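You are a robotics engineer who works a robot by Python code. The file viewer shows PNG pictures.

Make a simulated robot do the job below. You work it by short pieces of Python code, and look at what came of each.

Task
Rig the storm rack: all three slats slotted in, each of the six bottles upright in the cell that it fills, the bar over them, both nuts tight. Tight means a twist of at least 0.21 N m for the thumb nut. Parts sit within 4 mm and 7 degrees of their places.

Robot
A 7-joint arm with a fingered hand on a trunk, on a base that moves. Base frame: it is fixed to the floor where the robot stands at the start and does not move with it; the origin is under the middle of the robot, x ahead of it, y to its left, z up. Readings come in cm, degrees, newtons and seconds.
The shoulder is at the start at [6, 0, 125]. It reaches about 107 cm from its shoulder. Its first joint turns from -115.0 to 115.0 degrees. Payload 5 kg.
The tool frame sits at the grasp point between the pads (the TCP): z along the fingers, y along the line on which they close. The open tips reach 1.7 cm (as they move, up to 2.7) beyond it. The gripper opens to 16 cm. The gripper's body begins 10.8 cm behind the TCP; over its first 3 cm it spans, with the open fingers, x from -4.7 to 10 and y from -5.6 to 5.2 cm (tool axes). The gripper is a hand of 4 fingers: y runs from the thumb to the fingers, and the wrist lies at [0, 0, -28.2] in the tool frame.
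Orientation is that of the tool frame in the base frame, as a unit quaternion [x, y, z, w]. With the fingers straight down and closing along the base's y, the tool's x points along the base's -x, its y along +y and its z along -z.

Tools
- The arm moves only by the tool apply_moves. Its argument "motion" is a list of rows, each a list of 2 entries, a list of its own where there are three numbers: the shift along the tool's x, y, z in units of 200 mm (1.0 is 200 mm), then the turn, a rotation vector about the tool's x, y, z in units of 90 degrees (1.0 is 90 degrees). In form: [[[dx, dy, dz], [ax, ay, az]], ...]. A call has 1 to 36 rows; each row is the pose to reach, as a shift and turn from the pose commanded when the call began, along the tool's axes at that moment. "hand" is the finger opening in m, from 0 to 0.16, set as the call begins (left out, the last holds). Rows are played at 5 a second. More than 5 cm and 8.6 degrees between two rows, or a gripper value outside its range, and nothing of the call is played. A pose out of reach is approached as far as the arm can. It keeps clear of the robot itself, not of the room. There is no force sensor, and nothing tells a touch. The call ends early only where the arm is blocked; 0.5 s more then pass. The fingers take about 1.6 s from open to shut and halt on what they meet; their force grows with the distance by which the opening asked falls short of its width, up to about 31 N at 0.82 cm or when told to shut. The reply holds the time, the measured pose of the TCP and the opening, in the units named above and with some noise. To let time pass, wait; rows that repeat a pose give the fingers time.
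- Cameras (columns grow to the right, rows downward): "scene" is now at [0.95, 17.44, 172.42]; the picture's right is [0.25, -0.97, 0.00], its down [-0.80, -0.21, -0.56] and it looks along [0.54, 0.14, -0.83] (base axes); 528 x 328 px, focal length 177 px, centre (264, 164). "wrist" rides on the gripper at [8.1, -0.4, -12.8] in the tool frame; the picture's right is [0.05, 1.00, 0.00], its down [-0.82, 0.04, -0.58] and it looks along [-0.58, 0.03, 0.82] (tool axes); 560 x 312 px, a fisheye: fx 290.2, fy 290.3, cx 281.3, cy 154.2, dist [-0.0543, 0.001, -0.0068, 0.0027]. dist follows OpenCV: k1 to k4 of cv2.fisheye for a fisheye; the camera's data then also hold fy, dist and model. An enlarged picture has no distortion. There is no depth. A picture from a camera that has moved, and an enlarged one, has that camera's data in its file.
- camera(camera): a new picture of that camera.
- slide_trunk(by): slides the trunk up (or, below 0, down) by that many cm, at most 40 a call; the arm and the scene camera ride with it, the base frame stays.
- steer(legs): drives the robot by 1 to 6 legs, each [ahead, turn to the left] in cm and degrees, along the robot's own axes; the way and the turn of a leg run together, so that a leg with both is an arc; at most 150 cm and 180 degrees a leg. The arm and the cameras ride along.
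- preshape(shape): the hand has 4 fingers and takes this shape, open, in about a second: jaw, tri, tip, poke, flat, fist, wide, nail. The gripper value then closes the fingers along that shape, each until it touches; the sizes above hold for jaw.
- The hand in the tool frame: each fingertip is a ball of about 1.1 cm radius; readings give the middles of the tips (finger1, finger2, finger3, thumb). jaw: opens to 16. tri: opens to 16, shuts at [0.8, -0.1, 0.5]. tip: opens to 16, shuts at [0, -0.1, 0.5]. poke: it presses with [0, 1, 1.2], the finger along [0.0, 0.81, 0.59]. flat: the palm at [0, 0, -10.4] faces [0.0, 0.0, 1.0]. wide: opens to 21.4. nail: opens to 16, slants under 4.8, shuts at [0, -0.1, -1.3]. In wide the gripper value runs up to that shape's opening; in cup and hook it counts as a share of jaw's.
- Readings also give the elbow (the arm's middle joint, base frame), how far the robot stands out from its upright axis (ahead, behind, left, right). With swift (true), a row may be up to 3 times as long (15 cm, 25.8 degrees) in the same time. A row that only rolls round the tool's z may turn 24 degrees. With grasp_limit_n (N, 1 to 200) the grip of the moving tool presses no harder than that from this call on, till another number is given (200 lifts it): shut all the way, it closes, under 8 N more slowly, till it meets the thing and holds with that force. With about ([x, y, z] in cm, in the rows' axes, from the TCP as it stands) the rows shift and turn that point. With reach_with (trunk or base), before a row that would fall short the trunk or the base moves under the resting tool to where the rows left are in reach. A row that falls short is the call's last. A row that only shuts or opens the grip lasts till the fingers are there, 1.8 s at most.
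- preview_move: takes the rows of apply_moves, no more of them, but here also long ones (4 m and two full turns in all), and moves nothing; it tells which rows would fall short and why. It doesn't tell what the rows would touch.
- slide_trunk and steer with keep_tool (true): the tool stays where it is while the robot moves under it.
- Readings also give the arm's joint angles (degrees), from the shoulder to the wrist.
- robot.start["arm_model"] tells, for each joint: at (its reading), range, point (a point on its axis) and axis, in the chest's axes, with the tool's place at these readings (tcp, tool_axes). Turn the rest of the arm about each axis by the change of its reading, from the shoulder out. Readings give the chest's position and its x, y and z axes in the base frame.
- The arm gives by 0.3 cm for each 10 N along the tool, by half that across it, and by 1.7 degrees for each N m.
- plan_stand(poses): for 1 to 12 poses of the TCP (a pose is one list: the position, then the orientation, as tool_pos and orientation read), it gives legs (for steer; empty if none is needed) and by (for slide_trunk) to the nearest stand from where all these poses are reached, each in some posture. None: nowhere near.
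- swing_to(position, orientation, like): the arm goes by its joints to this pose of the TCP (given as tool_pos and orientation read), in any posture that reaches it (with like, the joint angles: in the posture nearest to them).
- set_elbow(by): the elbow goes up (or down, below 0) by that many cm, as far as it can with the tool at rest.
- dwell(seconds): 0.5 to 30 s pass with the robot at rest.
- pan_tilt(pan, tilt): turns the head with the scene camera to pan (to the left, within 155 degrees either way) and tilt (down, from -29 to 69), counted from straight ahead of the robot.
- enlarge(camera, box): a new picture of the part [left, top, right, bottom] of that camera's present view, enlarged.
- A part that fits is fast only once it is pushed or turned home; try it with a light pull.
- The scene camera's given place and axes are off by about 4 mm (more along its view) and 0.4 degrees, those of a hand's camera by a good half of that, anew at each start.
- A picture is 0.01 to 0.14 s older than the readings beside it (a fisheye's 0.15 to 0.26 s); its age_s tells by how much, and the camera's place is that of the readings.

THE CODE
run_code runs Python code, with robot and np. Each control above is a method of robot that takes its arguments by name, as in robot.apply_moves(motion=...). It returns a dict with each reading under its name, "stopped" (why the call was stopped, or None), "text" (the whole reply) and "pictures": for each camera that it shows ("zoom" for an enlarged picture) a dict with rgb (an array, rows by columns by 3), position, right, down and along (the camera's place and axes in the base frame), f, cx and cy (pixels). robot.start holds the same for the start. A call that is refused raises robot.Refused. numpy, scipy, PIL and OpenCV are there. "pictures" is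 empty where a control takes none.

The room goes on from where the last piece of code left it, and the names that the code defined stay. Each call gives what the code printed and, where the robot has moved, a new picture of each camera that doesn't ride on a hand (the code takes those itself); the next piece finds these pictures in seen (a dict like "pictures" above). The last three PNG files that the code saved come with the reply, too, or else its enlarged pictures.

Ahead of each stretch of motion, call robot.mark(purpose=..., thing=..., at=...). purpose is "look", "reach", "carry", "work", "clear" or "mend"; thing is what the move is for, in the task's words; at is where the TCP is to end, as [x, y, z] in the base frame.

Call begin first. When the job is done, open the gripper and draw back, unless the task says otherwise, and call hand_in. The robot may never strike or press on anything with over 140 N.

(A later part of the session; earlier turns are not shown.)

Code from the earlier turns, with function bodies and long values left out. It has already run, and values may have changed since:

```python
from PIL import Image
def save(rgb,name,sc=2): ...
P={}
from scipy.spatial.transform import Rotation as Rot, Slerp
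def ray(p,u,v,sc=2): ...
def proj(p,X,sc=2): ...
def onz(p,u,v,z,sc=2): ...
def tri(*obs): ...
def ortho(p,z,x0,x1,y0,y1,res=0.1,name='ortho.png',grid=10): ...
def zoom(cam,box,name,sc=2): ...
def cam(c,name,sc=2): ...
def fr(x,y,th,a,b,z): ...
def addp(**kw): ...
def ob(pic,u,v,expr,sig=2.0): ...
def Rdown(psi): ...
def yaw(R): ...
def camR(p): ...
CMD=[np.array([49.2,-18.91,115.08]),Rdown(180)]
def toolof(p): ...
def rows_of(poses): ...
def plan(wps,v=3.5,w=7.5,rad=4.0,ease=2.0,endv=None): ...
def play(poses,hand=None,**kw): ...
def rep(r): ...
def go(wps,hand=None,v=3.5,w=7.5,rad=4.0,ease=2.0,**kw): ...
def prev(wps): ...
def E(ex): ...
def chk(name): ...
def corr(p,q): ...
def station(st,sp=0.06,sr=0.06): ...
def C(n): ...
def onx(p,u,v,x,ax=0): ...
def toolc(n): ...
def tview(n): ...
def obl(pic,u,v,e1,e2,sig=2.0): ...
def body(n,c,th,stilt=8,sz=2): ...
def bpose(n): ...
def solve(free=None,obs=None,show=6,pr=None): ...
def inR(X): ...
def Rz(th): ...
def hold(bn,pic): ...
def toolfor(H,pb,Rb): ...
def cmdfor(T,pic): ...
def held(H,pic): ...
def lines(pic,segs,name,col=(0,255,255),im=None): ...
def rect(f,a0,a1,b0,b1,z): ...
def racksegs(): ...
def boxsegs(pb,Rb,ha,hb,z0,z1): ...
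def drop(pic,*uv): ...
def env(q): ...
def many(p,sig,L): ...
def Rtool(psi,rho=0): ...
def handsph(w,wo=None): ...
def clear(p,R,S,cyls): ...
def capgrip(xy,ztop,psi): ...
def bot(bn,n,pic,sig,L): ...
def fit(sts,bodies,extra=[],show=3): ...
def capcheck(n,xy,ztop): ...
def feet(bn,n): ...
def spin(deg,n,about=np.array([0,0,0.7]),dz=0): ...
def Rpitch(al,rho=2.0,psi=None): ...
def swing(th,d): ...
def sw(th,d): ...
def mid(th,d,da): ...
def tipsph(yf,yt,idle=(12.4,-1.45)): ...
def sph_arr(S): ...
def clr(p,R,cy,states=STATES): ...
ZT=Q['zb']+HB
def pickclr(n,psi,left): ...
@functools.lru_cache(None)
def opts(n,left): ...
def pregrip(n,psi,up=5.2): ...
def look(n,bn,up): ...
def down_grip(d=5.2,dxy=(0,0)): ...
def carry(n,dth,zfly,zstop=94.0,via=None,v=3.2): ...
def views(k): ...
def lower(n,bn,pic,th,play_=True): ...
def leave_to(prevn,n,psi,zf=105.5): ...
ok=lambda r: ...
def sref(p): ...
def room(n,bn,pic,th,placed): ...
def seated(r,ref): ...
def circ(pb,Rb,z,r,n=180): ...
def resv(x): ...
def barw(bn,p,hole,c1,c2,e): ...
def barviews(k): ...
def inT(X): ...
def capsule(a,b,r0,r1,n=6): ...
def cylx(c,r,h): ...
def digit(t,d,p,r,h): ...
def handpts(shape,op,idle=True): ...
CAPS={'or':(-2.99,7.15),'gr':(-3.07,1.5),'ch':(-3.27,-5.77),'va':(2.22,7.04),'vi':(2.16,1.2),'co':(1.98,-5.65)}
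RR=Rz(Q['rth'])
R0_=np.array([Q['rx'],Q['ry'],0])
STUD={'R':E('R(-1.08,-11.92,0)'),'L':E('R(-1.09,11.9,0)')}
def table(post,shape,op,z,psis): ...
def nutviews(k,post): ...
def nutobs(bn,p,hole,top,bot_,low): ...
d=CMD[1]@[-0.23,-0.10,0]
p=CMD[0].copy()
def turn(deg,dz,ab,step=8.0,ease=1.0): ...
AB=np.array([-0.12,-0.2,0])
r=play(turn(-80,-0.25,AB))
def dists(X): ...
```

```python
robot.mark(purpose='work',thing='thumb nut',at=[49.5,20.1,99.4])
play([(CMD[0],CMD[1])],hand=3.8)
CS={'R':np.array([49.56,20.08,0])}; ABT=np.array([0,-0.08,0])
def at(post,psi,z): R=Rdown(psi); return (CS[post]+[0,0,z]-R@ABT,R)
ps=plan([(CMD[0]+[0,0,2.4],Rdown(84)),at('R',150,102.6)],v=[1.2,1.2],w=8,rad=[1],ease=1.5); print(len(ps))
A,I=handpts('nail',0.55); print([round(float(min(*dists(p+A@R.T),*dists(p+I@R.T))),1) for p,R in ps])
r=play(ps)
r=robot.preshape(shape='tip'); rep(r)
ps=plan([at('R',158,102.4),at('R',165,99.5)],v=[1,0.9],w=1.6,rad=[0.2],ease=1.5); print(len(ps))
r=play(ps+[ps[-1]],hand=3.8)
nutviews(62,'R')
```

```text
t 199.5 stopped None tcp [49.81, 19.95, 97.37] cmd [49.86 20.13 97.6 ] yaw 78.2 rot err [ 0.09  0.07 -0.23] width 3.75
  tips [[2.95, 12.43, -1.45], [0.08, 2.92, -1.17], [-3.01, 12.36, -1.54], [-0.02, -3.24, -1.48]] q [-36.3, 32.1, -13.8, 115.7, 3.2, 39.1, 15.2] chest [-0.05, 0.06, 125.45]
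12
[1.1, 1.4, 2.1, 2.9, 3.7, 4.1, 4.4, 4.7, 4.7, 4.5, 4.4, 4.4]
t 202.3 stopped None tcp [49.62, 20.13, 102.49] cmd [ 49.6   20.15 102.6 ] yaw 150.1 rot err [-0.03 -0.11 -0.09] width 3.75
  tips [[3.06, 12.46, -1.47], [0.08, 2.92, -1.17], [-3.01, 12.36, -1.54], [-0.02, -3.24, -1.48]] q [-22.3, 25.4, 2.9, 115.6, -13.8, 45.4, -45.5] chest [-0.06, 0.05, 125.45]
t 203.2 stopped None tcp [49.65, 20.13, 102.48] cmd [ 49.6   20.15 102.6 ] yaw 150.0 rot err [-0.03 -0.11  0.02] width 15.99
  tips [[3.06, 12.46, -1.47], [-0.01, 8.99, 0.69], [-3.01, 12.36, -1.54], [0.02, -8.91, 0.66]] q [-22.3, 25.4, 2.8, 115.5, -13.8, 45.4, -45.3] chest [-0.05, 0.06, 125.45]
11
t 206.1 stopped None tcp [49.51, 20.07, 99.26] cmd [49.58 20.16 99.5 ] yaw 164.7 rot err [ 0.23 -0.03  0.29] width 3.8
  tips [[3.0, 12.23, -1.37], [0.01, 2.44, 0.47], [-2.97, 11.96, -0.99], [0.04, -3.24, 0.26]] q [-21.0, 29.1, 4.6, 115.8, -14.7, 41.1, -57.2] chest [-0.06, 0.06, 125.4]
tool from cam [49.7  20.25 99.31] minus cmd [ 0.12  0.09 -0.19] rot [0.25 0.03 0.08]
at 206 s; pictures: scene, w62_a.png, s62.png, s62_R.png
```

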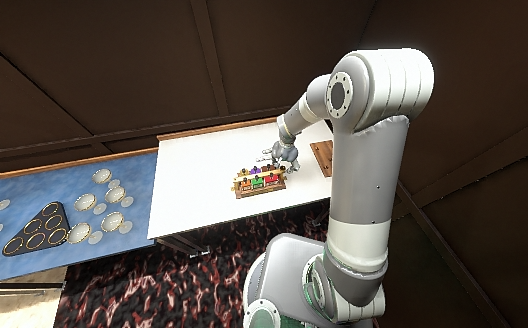

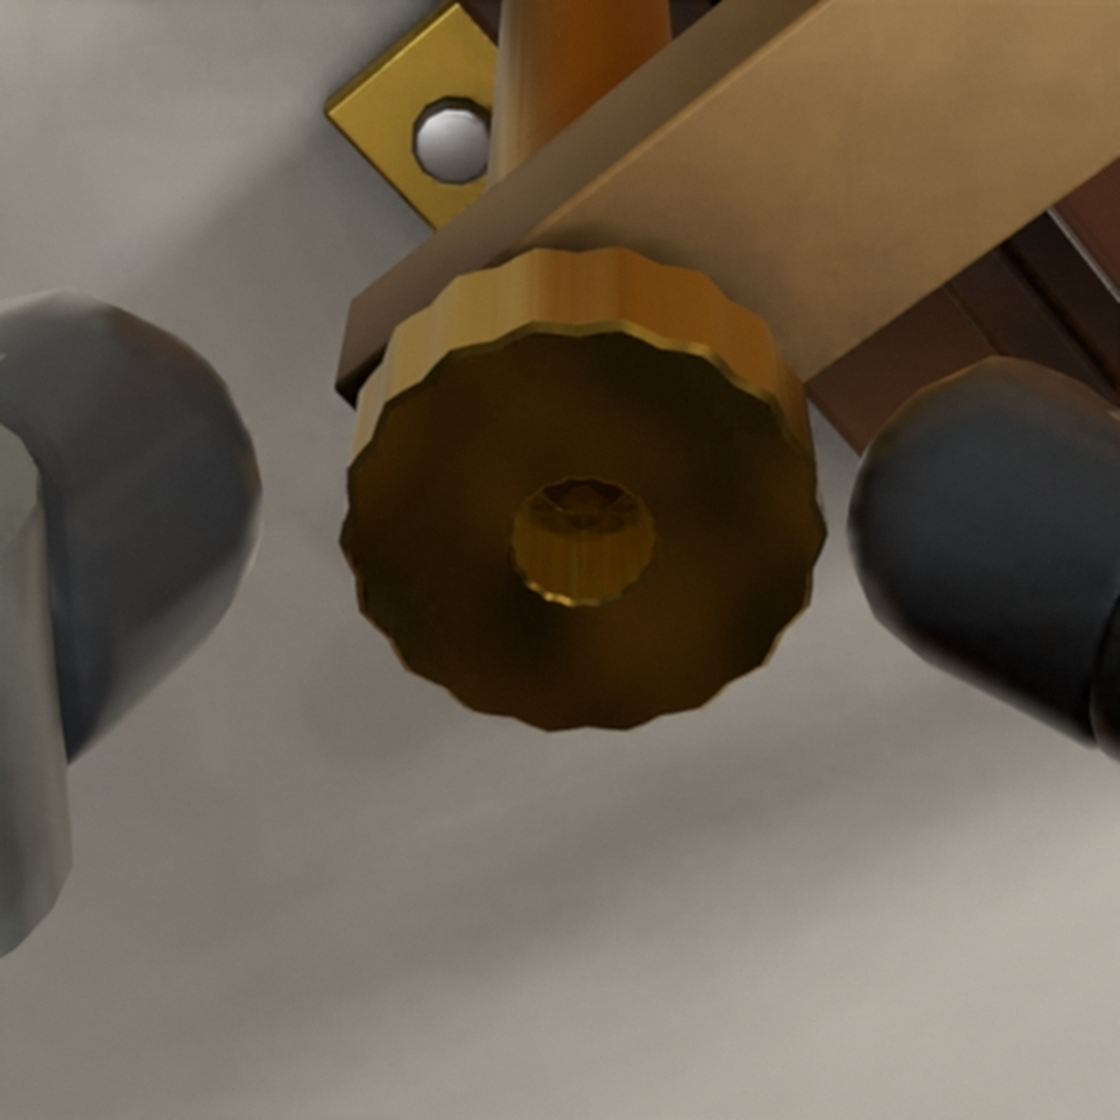

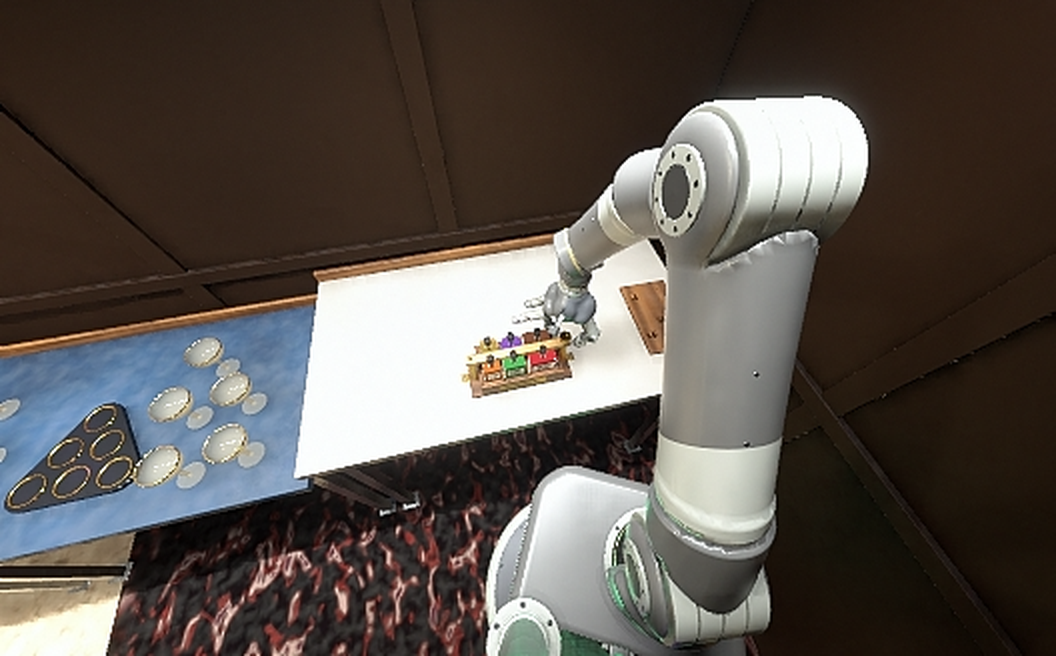

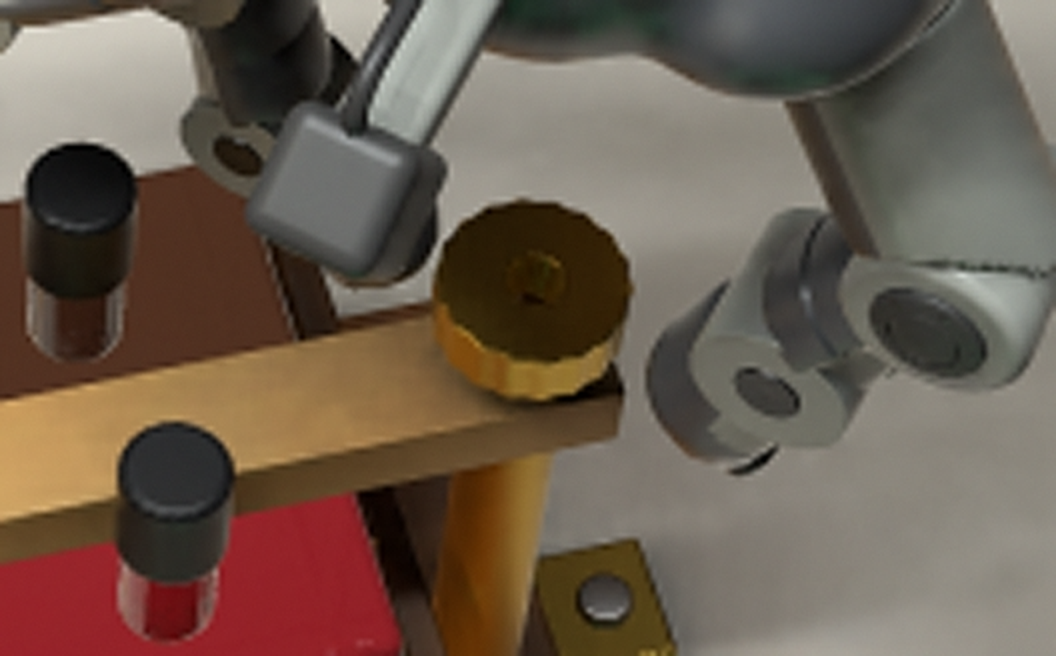

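```python
t=tview('w62_a'); print(onz(t,584,541,-0.1),onz(t,339,541,-0.1),onz(t,829,535,-0.1))
zoom('wrist',[262,119,298,155],'w62_h')
def roll(deg,dz=0,step=22,ease=1.5): return turn(deg,dz,np.zeros(3),step,ease)
ps=turn(-225,-0.08,ABT,22,1.5)
try: prev(ps)
except Exception as e: print(e)
```

```text
[ 0.14 -0.06 -0.1 ] [ 0.07 -1.59 -0.1 ] [ 0.26  1.46 -0.1 ]
would fall short: row 10 (row 10: joint 7 at its end (1 is at the shoulder); short by 0.1 cm and 7.0 degrees; another posture of the arm reaches the last pose; with reach_with the robot looks for a place from which the rows are in reach)
fingertips at the last pose, as now bent (base frame): [[40.4, 11.3, 100.5], [47.4, 18.8, 98.7], [37.6, 16.6, 100.2], [52.3, 21.6, 98.9]]
at 206 s; pictures: scene, w62_h.png
```

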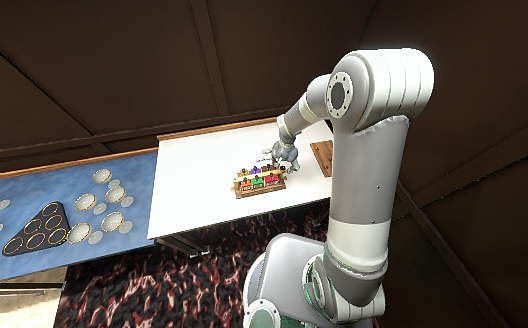

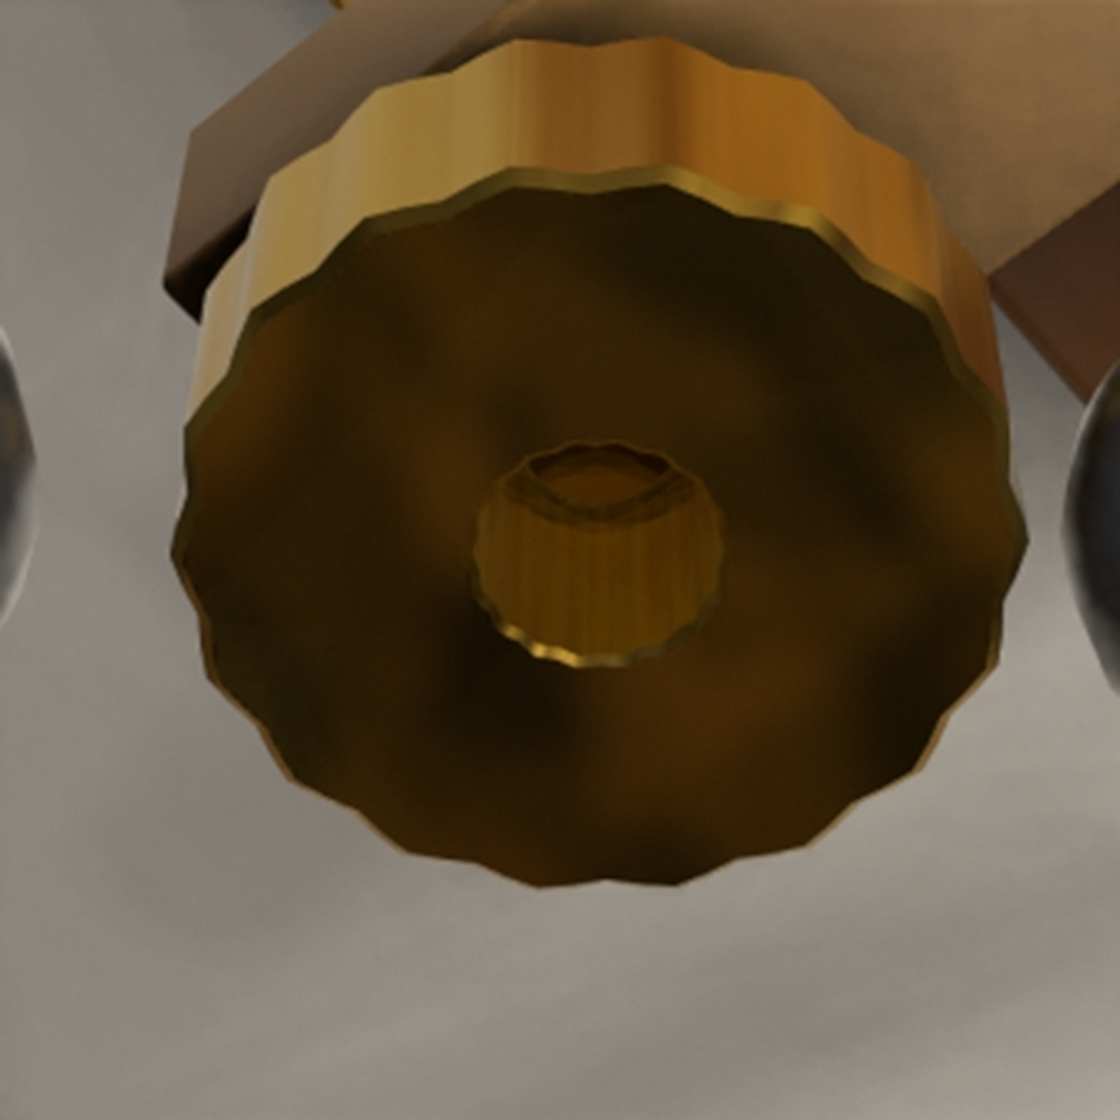

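```python
print([ (j['at'],j['range']) for j in robot.start['arm_model']['joints']] if 'joints' in robot.start['arm_model'] else robot.start['arm_model'])
print([round(yaw(R)) for p,R in ps])
for d,st in((-190,22),(-200,22),(-225,8)): print(d,st); prev(turn(d,-0.08,ABT,st,1.5))
```

```text
{'at': [9.29, 13.46, -16.18, 111.59, -13.2, 65.11, -135.3], 'range': [[-112.0, 112.0], [-18.0, 155.0], [-147.0, 147.0], [2.0, 147.0], [-164.0, 164.0], [-164.0, 164.0], [-172.0, 172.0]], 'point': [[6.0, 0.0, -10.39], [5.99, 0.0, -0.39], [8.66, -0.44, 10.89], [18.35, -3.14, 36.35], [29.66, -8.7, 32.48], [49.2, -18.91, 17.36], [49.2, -18.91, 10.36]], 'axis': [[0.0, 0.0, -1.0], [0.1614, 0.9869, 0.0], [0.2296, -0.0376, 0.9726], [0.4224, 0.9041, -0.0648], [0.7308, -0.382, -0.5657], [0.6156, 0.609, -0.5001], [0.0001, 0.0, -1.0]], 'slides': [False, False, False, False, False, False, False], 'tcp': [49.2, -18.91, -10.81], 'tool_axes': [[-1.0, 0.0001, -0.0001], [0.0001, 1.0, 0.0], [0.0001, 0.0, -1.0]]}
[159, 140, 119, 96, 74, 52, 30, 8, 346, 324, 306, 300]
-190 22
would fall short: row 10, 11 (row 10: joint 7 at its end (1 is at the shoulder); short by 0.0 cm and 22.0 degrees; another posture of the arm reaches the last pose; with reach_with the robot looks for a place from which the rows are in reach)
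fingertips at the last pose, as now bent (base frame): [[47.1, 7.7, 100.5], [48.5, 17.8, 98.7], [41.7, 10.4, 100.2], [50.9, 22.9, 98.9]]
-200 22
would fall short: row 10, 11 (row 10: joint 7 at its end (1 is at the shoulder); short by 0.0 cm and 13.0 degrees; another posture of the arm reaches the last pose; with reach_with the robot looks for a place from which the rows are in reach)
fingertips at the last pose, as now bent (base frame): [[45.0, 8.3, 100.5], [48.1, 18.0, 98.7], [40.2, 11.9, 100.2], [51.3, 22.6, 98.9]]
-225 8
would fall short: row 24, 25, 26 (row 24: joint 7 at its end (1 is at the shoulder); short by 0.1 cm and 23.0 degrees; another posture of the arm reaches the last pose; with reach_with the robot looks for a place from which the rows are in reach)
fingertips at the last pose, as now bent (base frame): [[40.4, 11.3, 100.5], [47.4, 18.8, 98.7], [37.6, 16.6, 100.2], [52.3, 21.6, 98.9]]
at 206 s; pictures: scene
```

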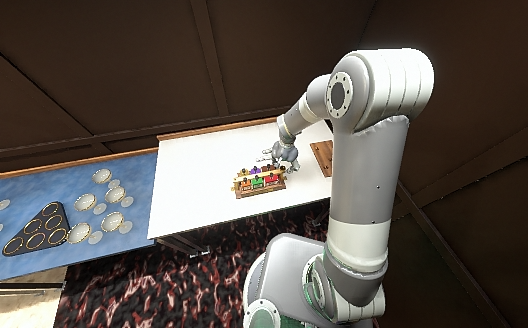

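```python
def rows_of(poses):
    p0,R0=CMD; out=[]; last=np.zeros(3)
    for p,R in poses:
        v=Rot.from_matrix(R0.T@R).as_rotvec(); n=np.linalg.norm(v)
        if n>1e-6:
            alt=v-2*np.pi*v/n
            if np.linalg.norm(alt-last)<np.linalg.norm(v-last): v=alt
        last=v; out.append([(R0.T@(p-p0)/20).tolist(),(v/(np.pi/2)).tolist()])
    return out
ps=turn(-225,-0.08,ABT,22,1.5); print(np.round([x[1] for x in rows_of(ps)],3)); prev(ps)
```

```text
[[0.   0.   0.07]
 [0.   0.   0.27]
 [0.   0.   0.52]
 [0.   0.   0.76]
 [0.   0.   1.01]
 [0.   0.   1.25]
 [0.   0.   1.49]
 [0.   0.   1.74]
 [0.   0.   1.98]
 [0.   0.   2.23]
 [0.   0.   2.43]
 [0.   0.   2.5 ]]
every row is in reach
fingertips at the last pose, as now bent (base frame): [[40.4, 11.3, 100.5], [47.4, 18.8, 98.7], [37.6, 16.6, 100.2], [52.3, 21.6, 98.9]]
at 206 s; pictures: scene
```

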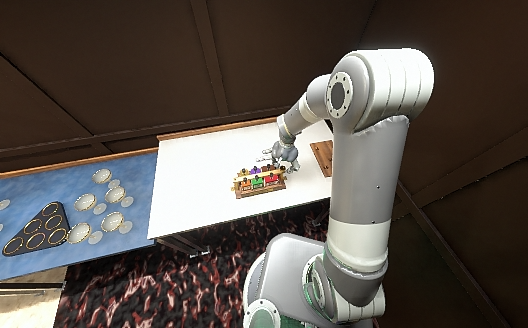

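```python
print(onz(t,262,490,0.3),onz(t,848,525,0.5))
d=CMD[1]@[0.1,0,0]; CS['R']=CS['R']+d*[1,1,0]
r=play([at('R',165,99.45)]*3,hand=0,grasp_limit_n=10)
def hv(k): zoom('wrist',[250,107,310,167],'w%d_h'%k)
ps=turn(-225,-0.08,ABT,20,1.5)
try: r=play(ps)
except robot.Refused as e: print('refused',e)
nutviews(63,'R'); hv(63)
```

```text
[ 0.18 -2.11  0.3 ] [-0.02  1.66  0.5 ]
t 207.2 stopped None tcp [49.52, 20.22, 99.18] cmd [49.48 20.18 99.45] yaw 164.7 rot err [ 0.23 -0.03  0.29] width 2.76
  tips [[3.05, 11.62, -0.79], [-0.03, 2.21, 0.51], [-3.04, 11.69, -0.78], [0.03, -2.61, 0.37]] q [-21.1, 29.0, 4.6, 116.0, -14.7, 41.0, -57.0] chest [-0.01, 0.02, 125.37]
t 210.2 stopped None tcp [49.45, 20.01, 99.17] cmd [49.39 20.07 99.37] yaw 299.6 rot err [ 0.36 -0.07  0.41] width 2.73
  tips [[3.01, 10.22, 0.22], [0.02, 2.16, 0.65], [-3.02, 9.53, 0.45], [0.03, -2.61, 0.37]] q [-66.9, 41.0, -51.5, 116.6, 32.7, 52.8, 123.3] chest [0.02, 0.06, 125.5]
tool from cam [49.24 20.07 99.21] minus cmd [-0.15  0.   -0.16] rot [ 0.14 -0.15  0.38]
at 210 s; pictures: scene, s63.png, s63_R.png, w63_h.png
```

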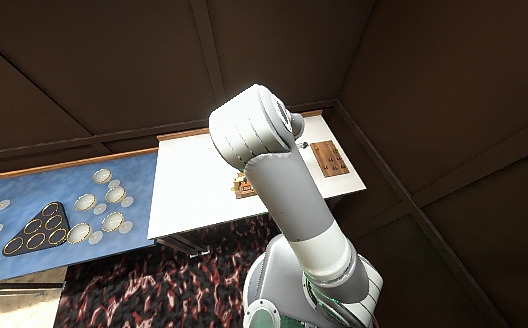

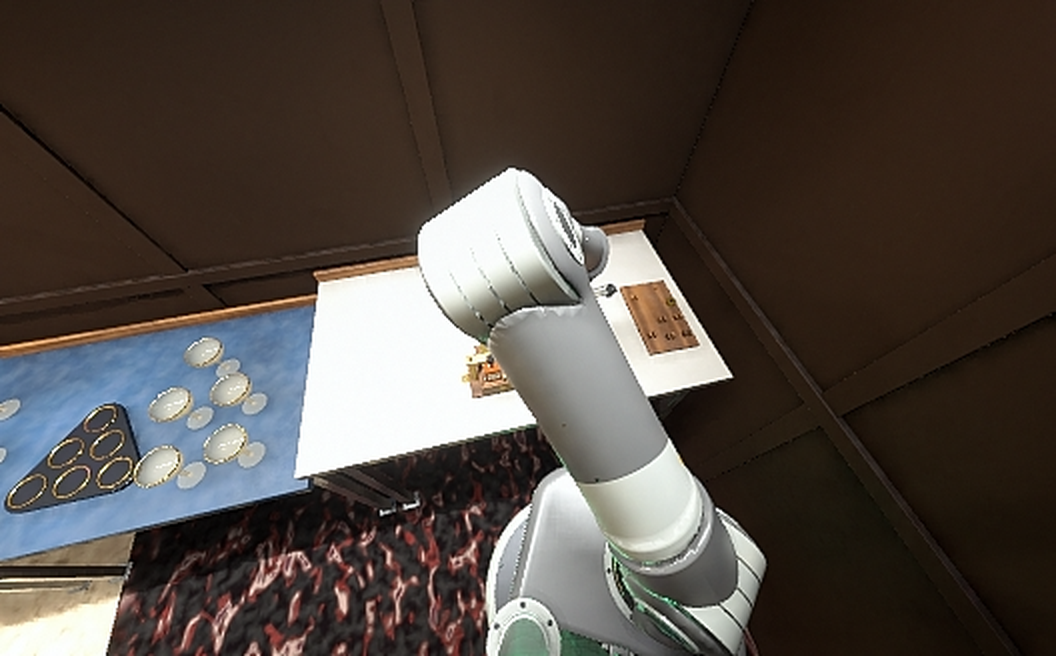

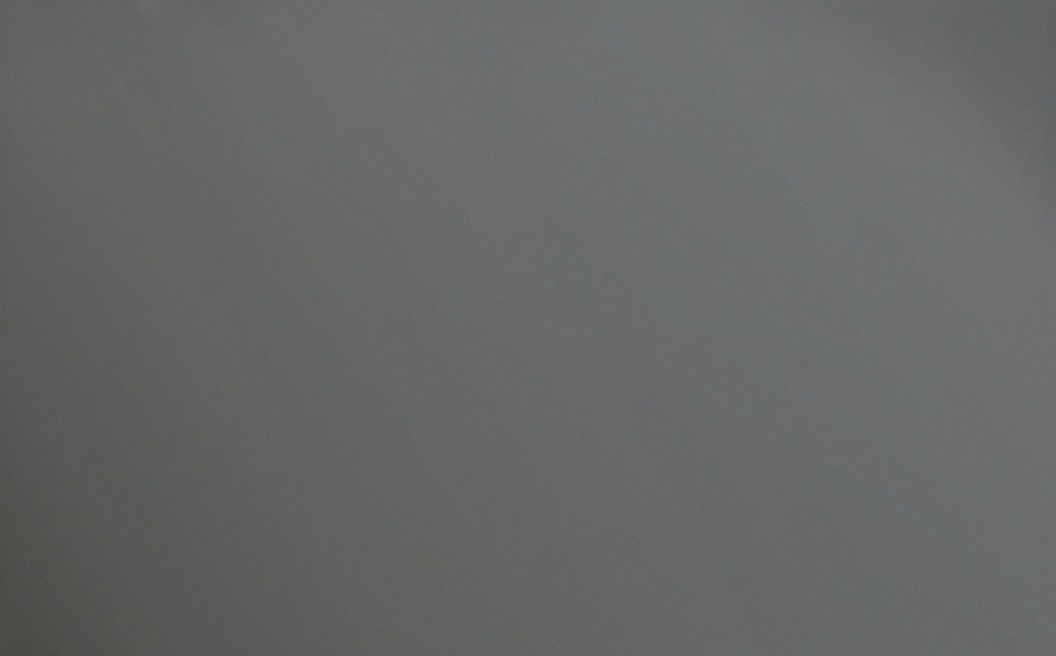

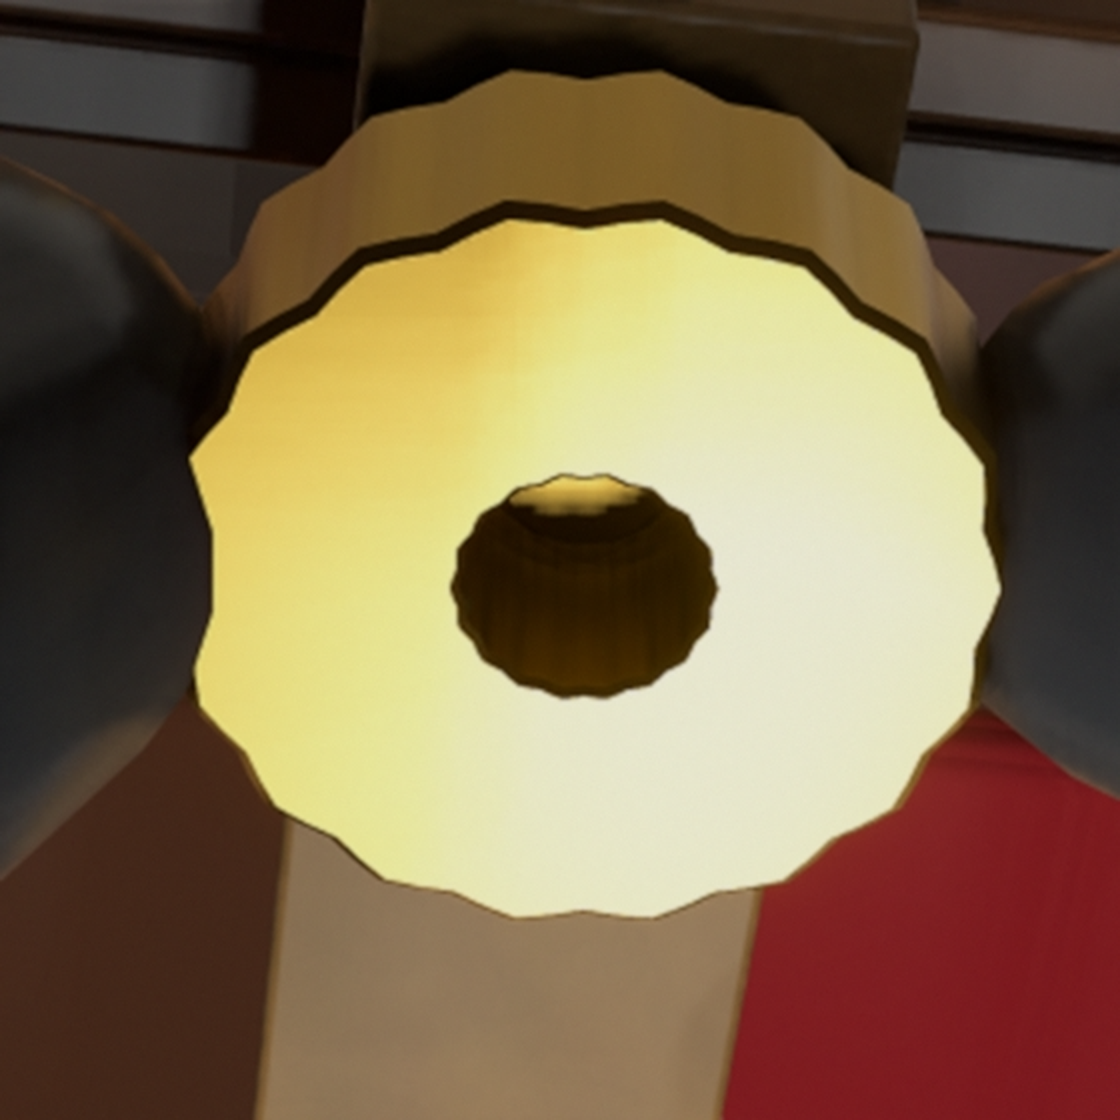

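View /workdir/runs/start0/w63_a.png

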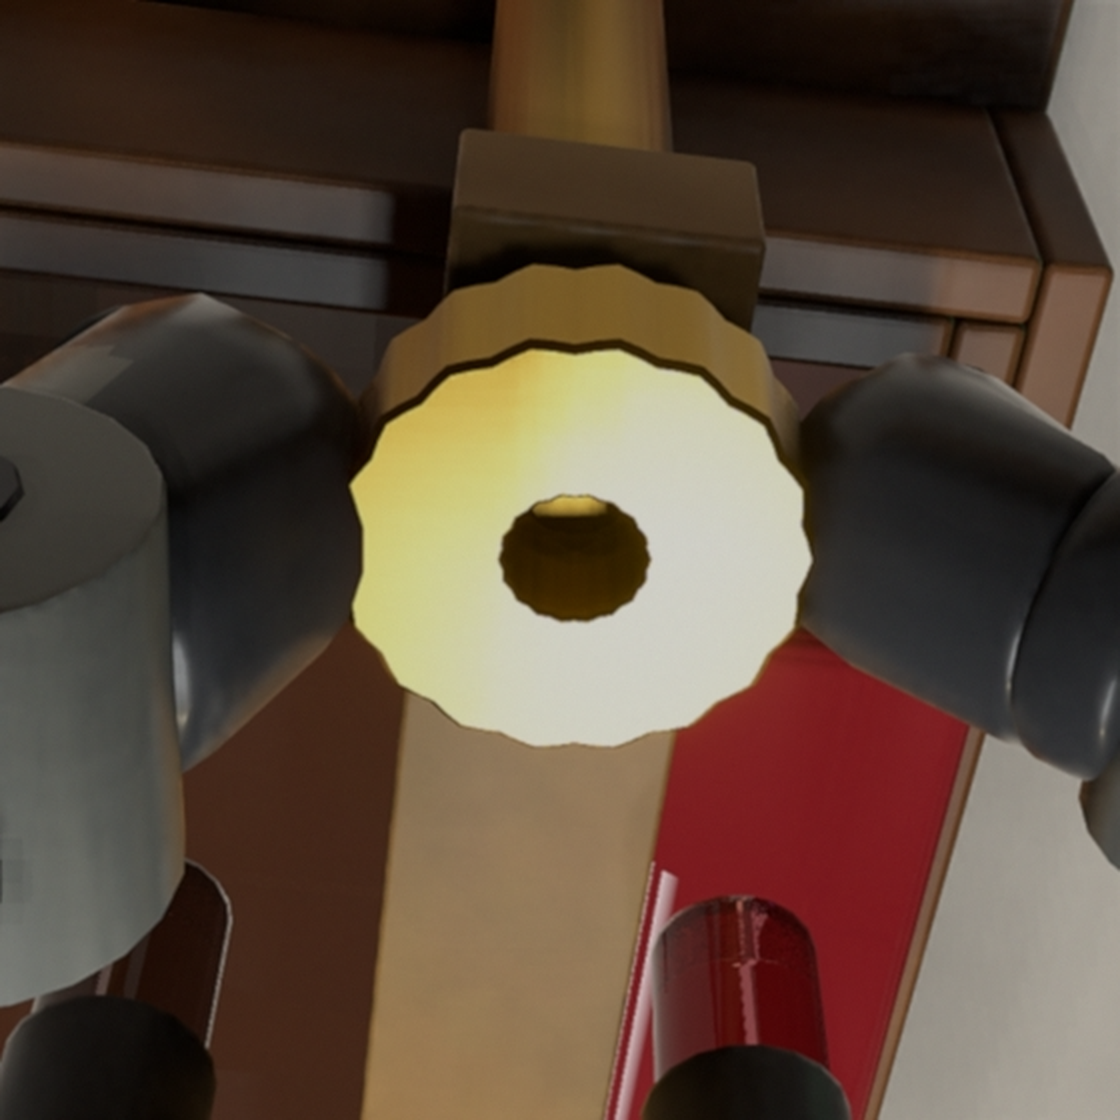

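```python
station('w62'); station('w63'); station('w61')
def depth(p,hole_top,hole_bot,edge,ztool):
    """depth of the stud's top under the nut's top, from the far edge of the stud's flat seen in the bore"""
    t=tview(p); c=(onz(t,*hole_top,ztool)+onz(t,*hole_bot,ztool))/2; X=onx(t,*edge,c[0]-0.30); return c,X[2]-ztool
print(depth('w61_h',(547,449),(547,688),(547,495),-1.8))
print(depth('w62_h',(597,440),(597,668),(597,505),-0.15))
print(depth('w63_h',(584,474),(584,698),(584,543),-0.2),depth('w63_h',(584,474),(584,698),(584,516),-0.2))
ims=[]
for p,box in(('w61_h',(390,420,710,720)),('w62_h',(440,410,760,710)),('w63_h',(424,440,744,740))):
    a=np.array(Image.open(p+'.png').crop(box).resize((640,600),Image.LANCZOS))/255.; ims.append((255*np.clip(a/0.45,0,1)**0.7).astype(np.uint8))
Image.fromarray(np.hstack(ims)).save('t1.png')
```

```text
(array([-0.1 , -0.23, -1.8 ]), np.float64(0.8554072161402371))
(array([ 0.16, -0.08, -0.15]), np.float64(0.8536589203325754))
(array([ 0.07, -0.12, -0.2 ]), np.float64(0.7985481946114994)) (array([ 0.07, -0.12, -0.2 ]), np.float64(0.9939236128152575))
at 210 s; pictures: t1.png
```

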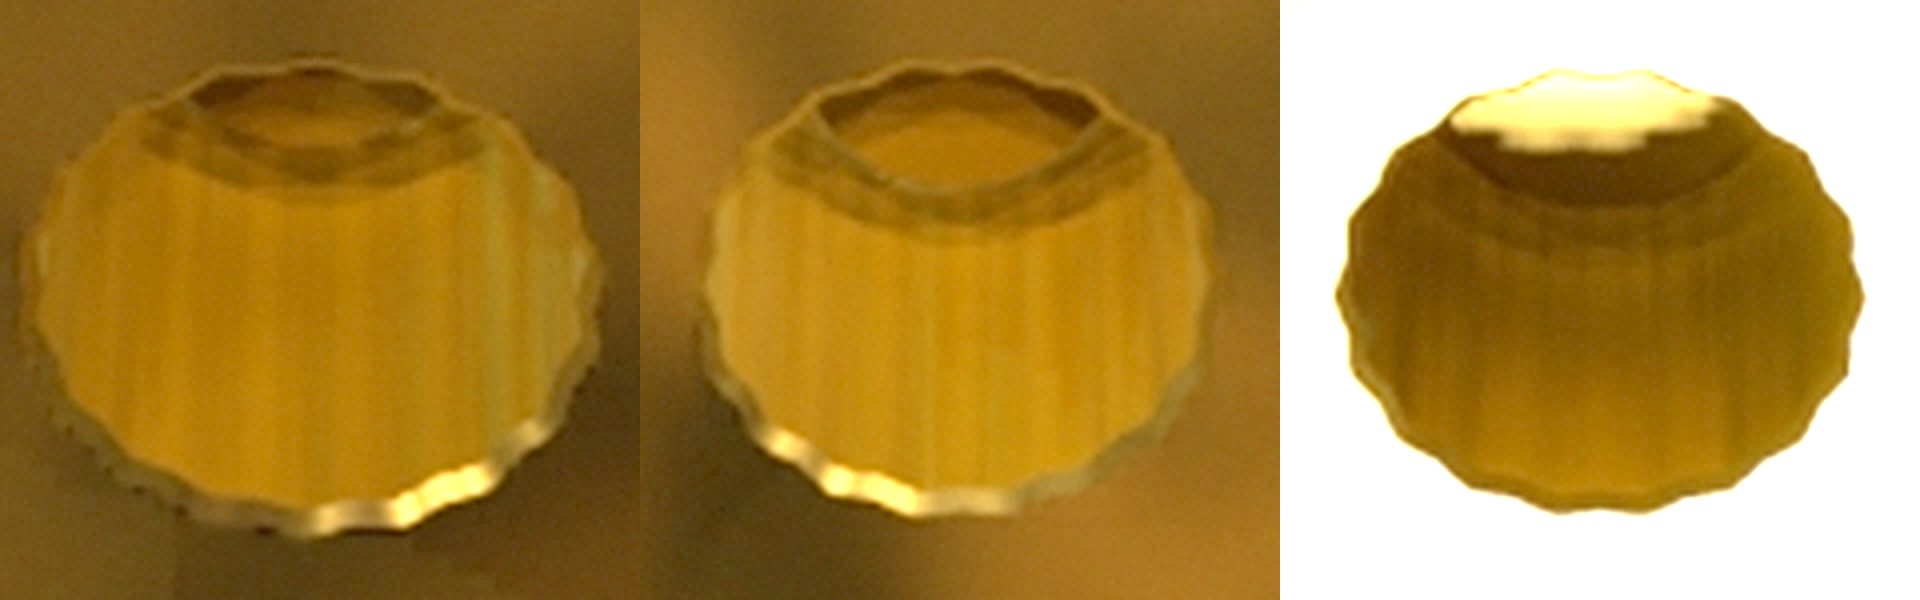

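```python
r=play([(CMD[0],CMD[1])],hand=3.8)
r=play(turn(225,0.03,ABT,23,1.5))
def same(k,post='R'):
    zoom('wrist',[250,107,310,167],'w%d_h'%k)
    u,v=proj(C('s52'),STUD[post]+[0,0,98])/2; zoom('scene',[u-16,v-10,u+16,v+10],'s%d_%s'%(k,post))
same(64)
```

```text
t 211.5 stopped None tcp [49.3, 20.0, 99.13] cmd [49.39 20.07 99.37] yaw 299.8 rot err [ 0.2  -0.11  0.16] width 3.87
  tips [[3.0, 12.02, -1.15], [0.04, 2.9, 0.66], [-2.95, 11.78, -1.03], [0.0, -3.14, 0.43]] q [-66.9, 40.9, -51.4, 116.7, 32.6, 52.6, 123.1] chest [-0.02, 0.06, 125.5]
t 214.3 stopped None tcp [49.44, 20.17, 99.24] cmd [49.48 20.18 99.4 ] yaw 165.4 rot err [-0.03 -0.23 -0.41] width 3.93
  tips [[2.97, 12.44, -1.47], [0.04, 2.9, 0.66], [-3.0, 12.22, -1.23], [-0.03, -3.22, 0.34]] q [-20.2, 29.0, 5.5, 116.2, -15.3, 40.5, -56.9] chest [0.15, 0.02, 125.28]
at 214 s; pictures: scene, w64_h.png, s64_R.png
```

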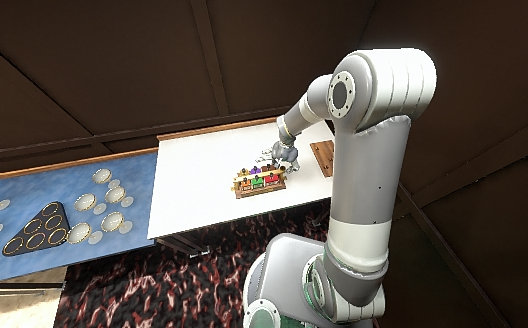

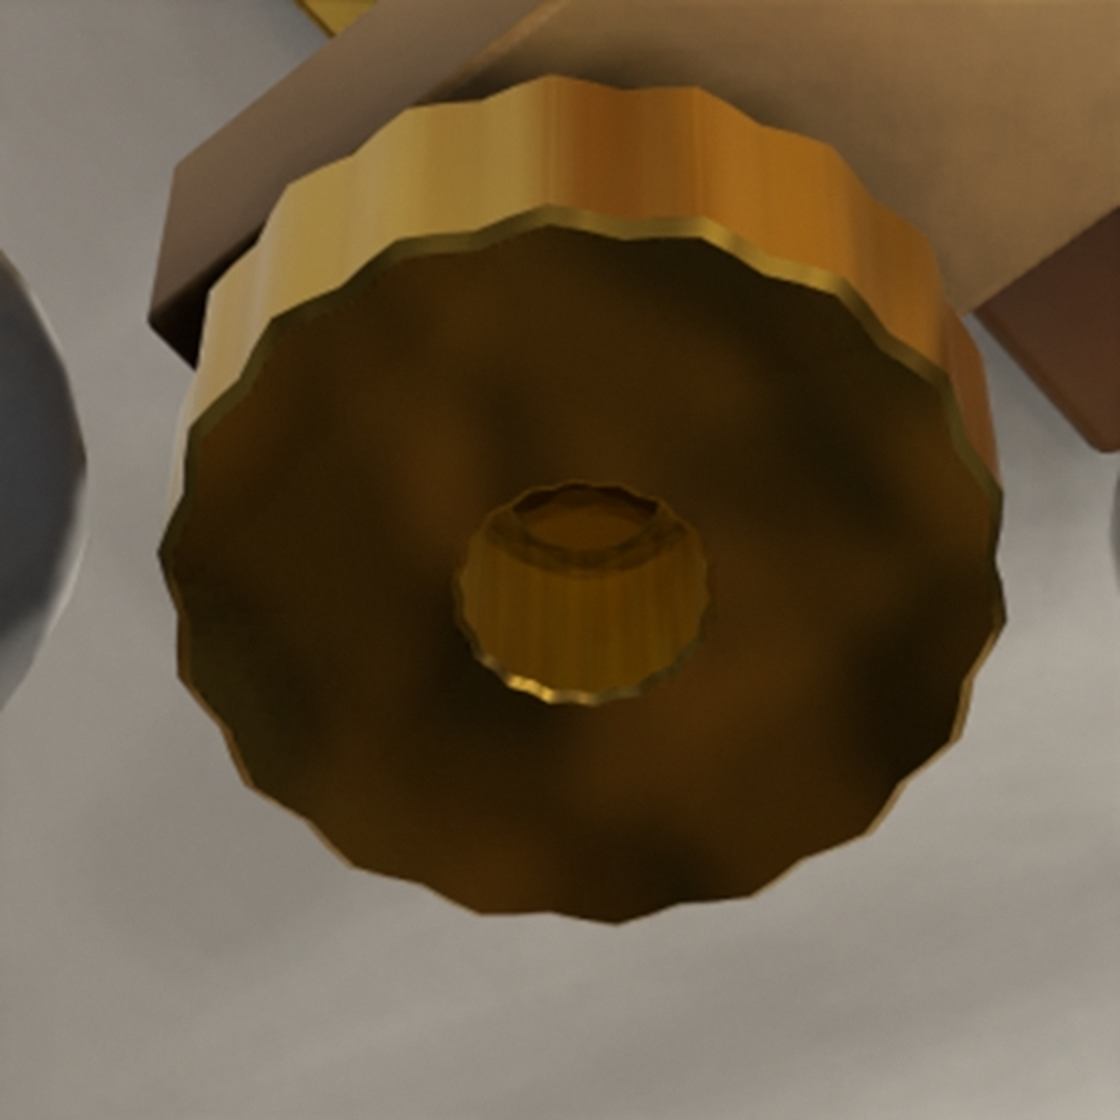

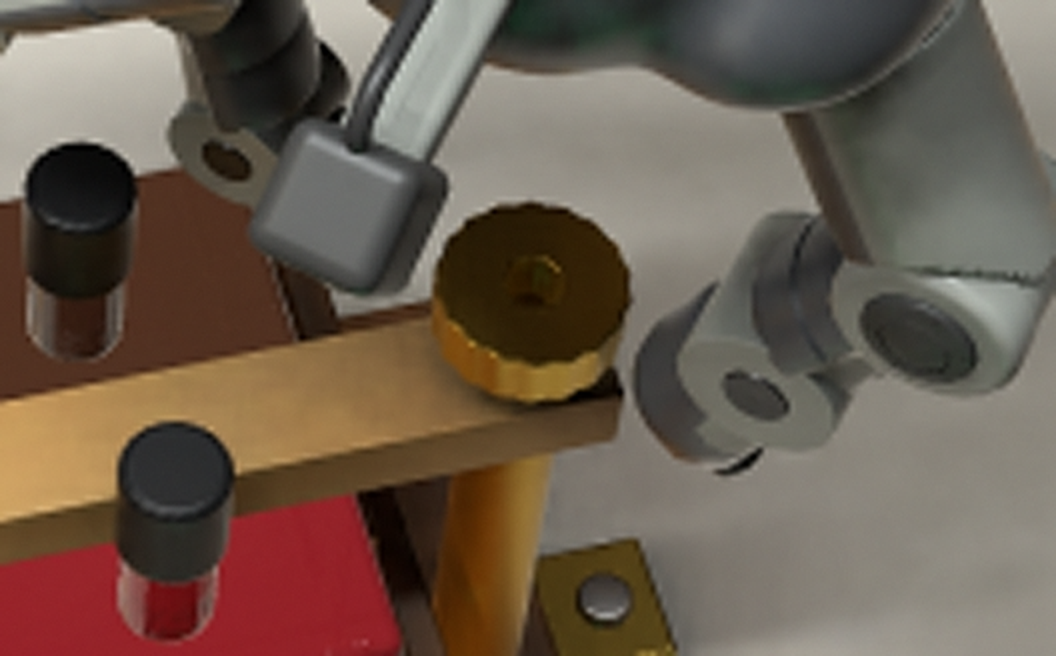

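```python
def nutedge(p,x0,x1,y0,y1):
    """mean row of the nut's far rim against the bright table (2x px)"""
    g=P[p]['rgb'][y0//2:y1//2,x0//2:x1//2].astype(float)[...,2]; hi=g[:2].mean(0); lo=g[-2:].mean(0); return y0+2*((g-lo)/(hi-lo)).sum(0).mean()
for p in('s60_R','s62_R','s64_R'): print(p,nutedge(p,490,580,184,232),nutedge(p,60,100,120,170),nutedge(p,555,625,510,570))
print(depth('w64_h',(583,480),(583,705),(583,550),-0.15))
u=lambda z: proj(C('s52_R'),STUD['R']+[0,0,z]); print(u(99.4),u(98.4))
```

```text
s60_R 205.02657611008513 145.02748190850494 547.2029663842137
s62_R 204.2197852061272 143.03483357791347 547.2336357919108
s64_R 206.74091705525163 143.06520851576468 546.8140160004409
(array([ 0.01, -0.12, -0.15]), np.float64(0.7941580549120811))
[538.18 281.84] [532.46 316.99]
at 214 s; pictures: none, as the robot has not moved
```

```python
t=tview('w47')
for nm,u,v,x in[('fDIP',875,290,1.25),('fPIP',910,394,1.35),('tDIP',272,251,1.45),('tPIP',222,352,1.65),('ftip',829,267,0)]: print(nm,onx(t,u,v,x))
for nm,u,v,x in[('ftip44',655,266,0),('fDIP44',748,272,1.25)]: print(nm,onx(tview('w44'),u,v,x))
a=Image.open('w47.png').crop((760,190,1120,480)).resize((1080,870),Image.LANCZOS); a.save('t1.png')
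```

```text
fDIP [ 1.25  7.69 -1.89]
fPIP [ 1.35  6.62 -5.84]
tDIP [ 1.45 -7.28 -1.62]
tPIP [ 1.65 -6.51 -5.68]
ftip [0.   8.04 1.32]
ftip44 [0.   2.38 0.72]
fDIP44 [ 1.25  4.21 -1.44]
at 214 s; pictures: t1.png
```

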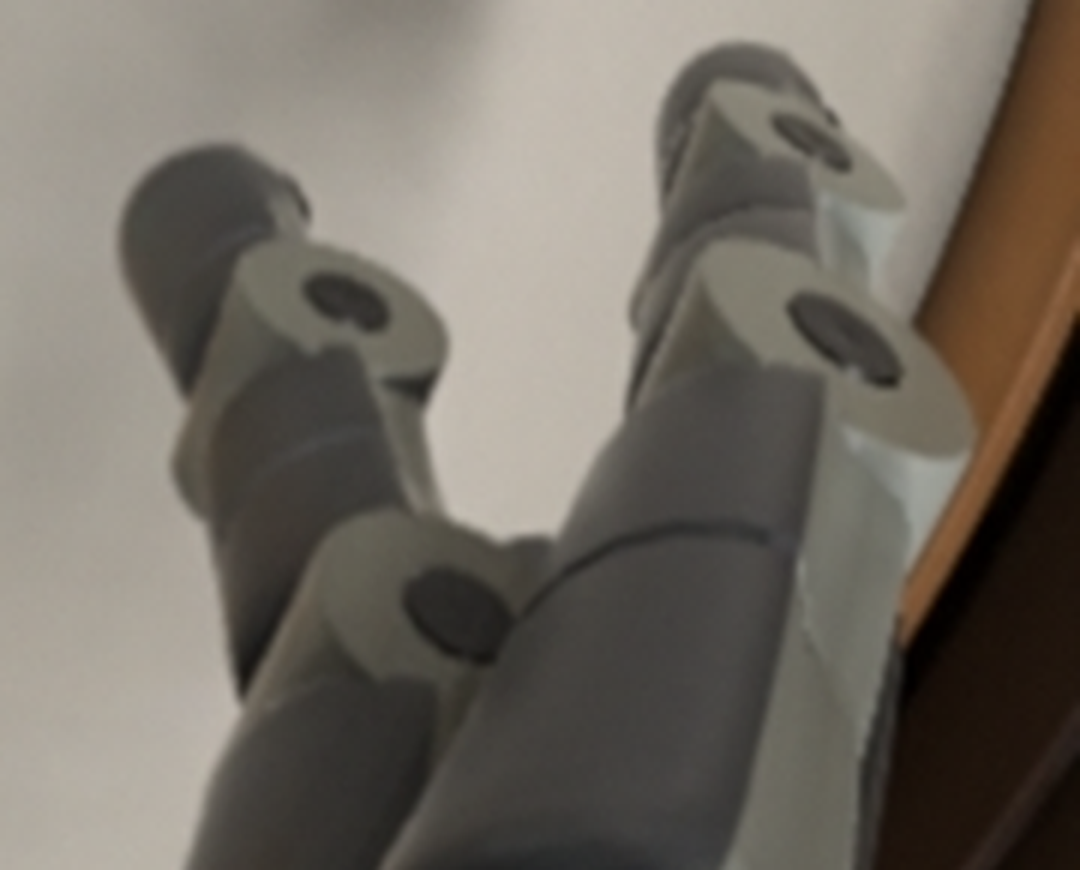

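```python
FT=np.array([0,7.72,0.7])
def fing(post,psi,ang,r,z,ft=None):
    R=Rdown(psi); c=CS[post]+[r*np.cos(np.radians(ang)),r*np.sin(np.radians(ang)),z+0.2]; return (c-R@(FT if ft is None else ft),R)
g=fing('R',100,10,3.3,99.0)
robot.mark(purpose='work',thing='thumb nut',at=g[0].round(1).tolist())
ps=plan([(CMD[0]+[0,0,2.3],Rdown(149)),(g[0]+[0,0,2.0],Rdown(104)),g],v=[1.2,1.2,0.8],w=8,rad=[0.8,0.8],ease=1.5); print(len(ps))
r=play(ps,hand=13.5)
cam('wrist','w65'); zoom('wrist',[320,85,440,205],'w65_a'); u,v=proj(C('s52'),STUD['R']+[0,0,98])/2; zoom('scene',[u-16,v-10,u+16,v+10],'s65_R'); station('w65',0.1,0.1); station('s65',0.05,0.04); chk('w65')
```

```text
12
t 217.0 stopped None tcp [44.86, 19.24, 99.61] cmd [45.11 19.34 99.9 ] yaw 100.1 rot err [ 0.09 -0.07 -0.07] width 13.53
  tips [[2.97, 12.44, -1.47], [0.01, 7.73, 0.66], [-3.0, 12.22, -1.23], [-0.03, -8.0, 0.38]] q [-33.7, 24.2, -8.3, 124.1, -3.3, 37.2, 1.2] chest [0.14, 0.02, 125.28]
tool from cam [45.01 19.24 99.78] minus cmd [-0.1  -0.09 -0.12] rot [ 0.09 -0.13 -0.12]
at 217 s; pictures: scene, w65.png, w65_a.png, s65_R.png
```

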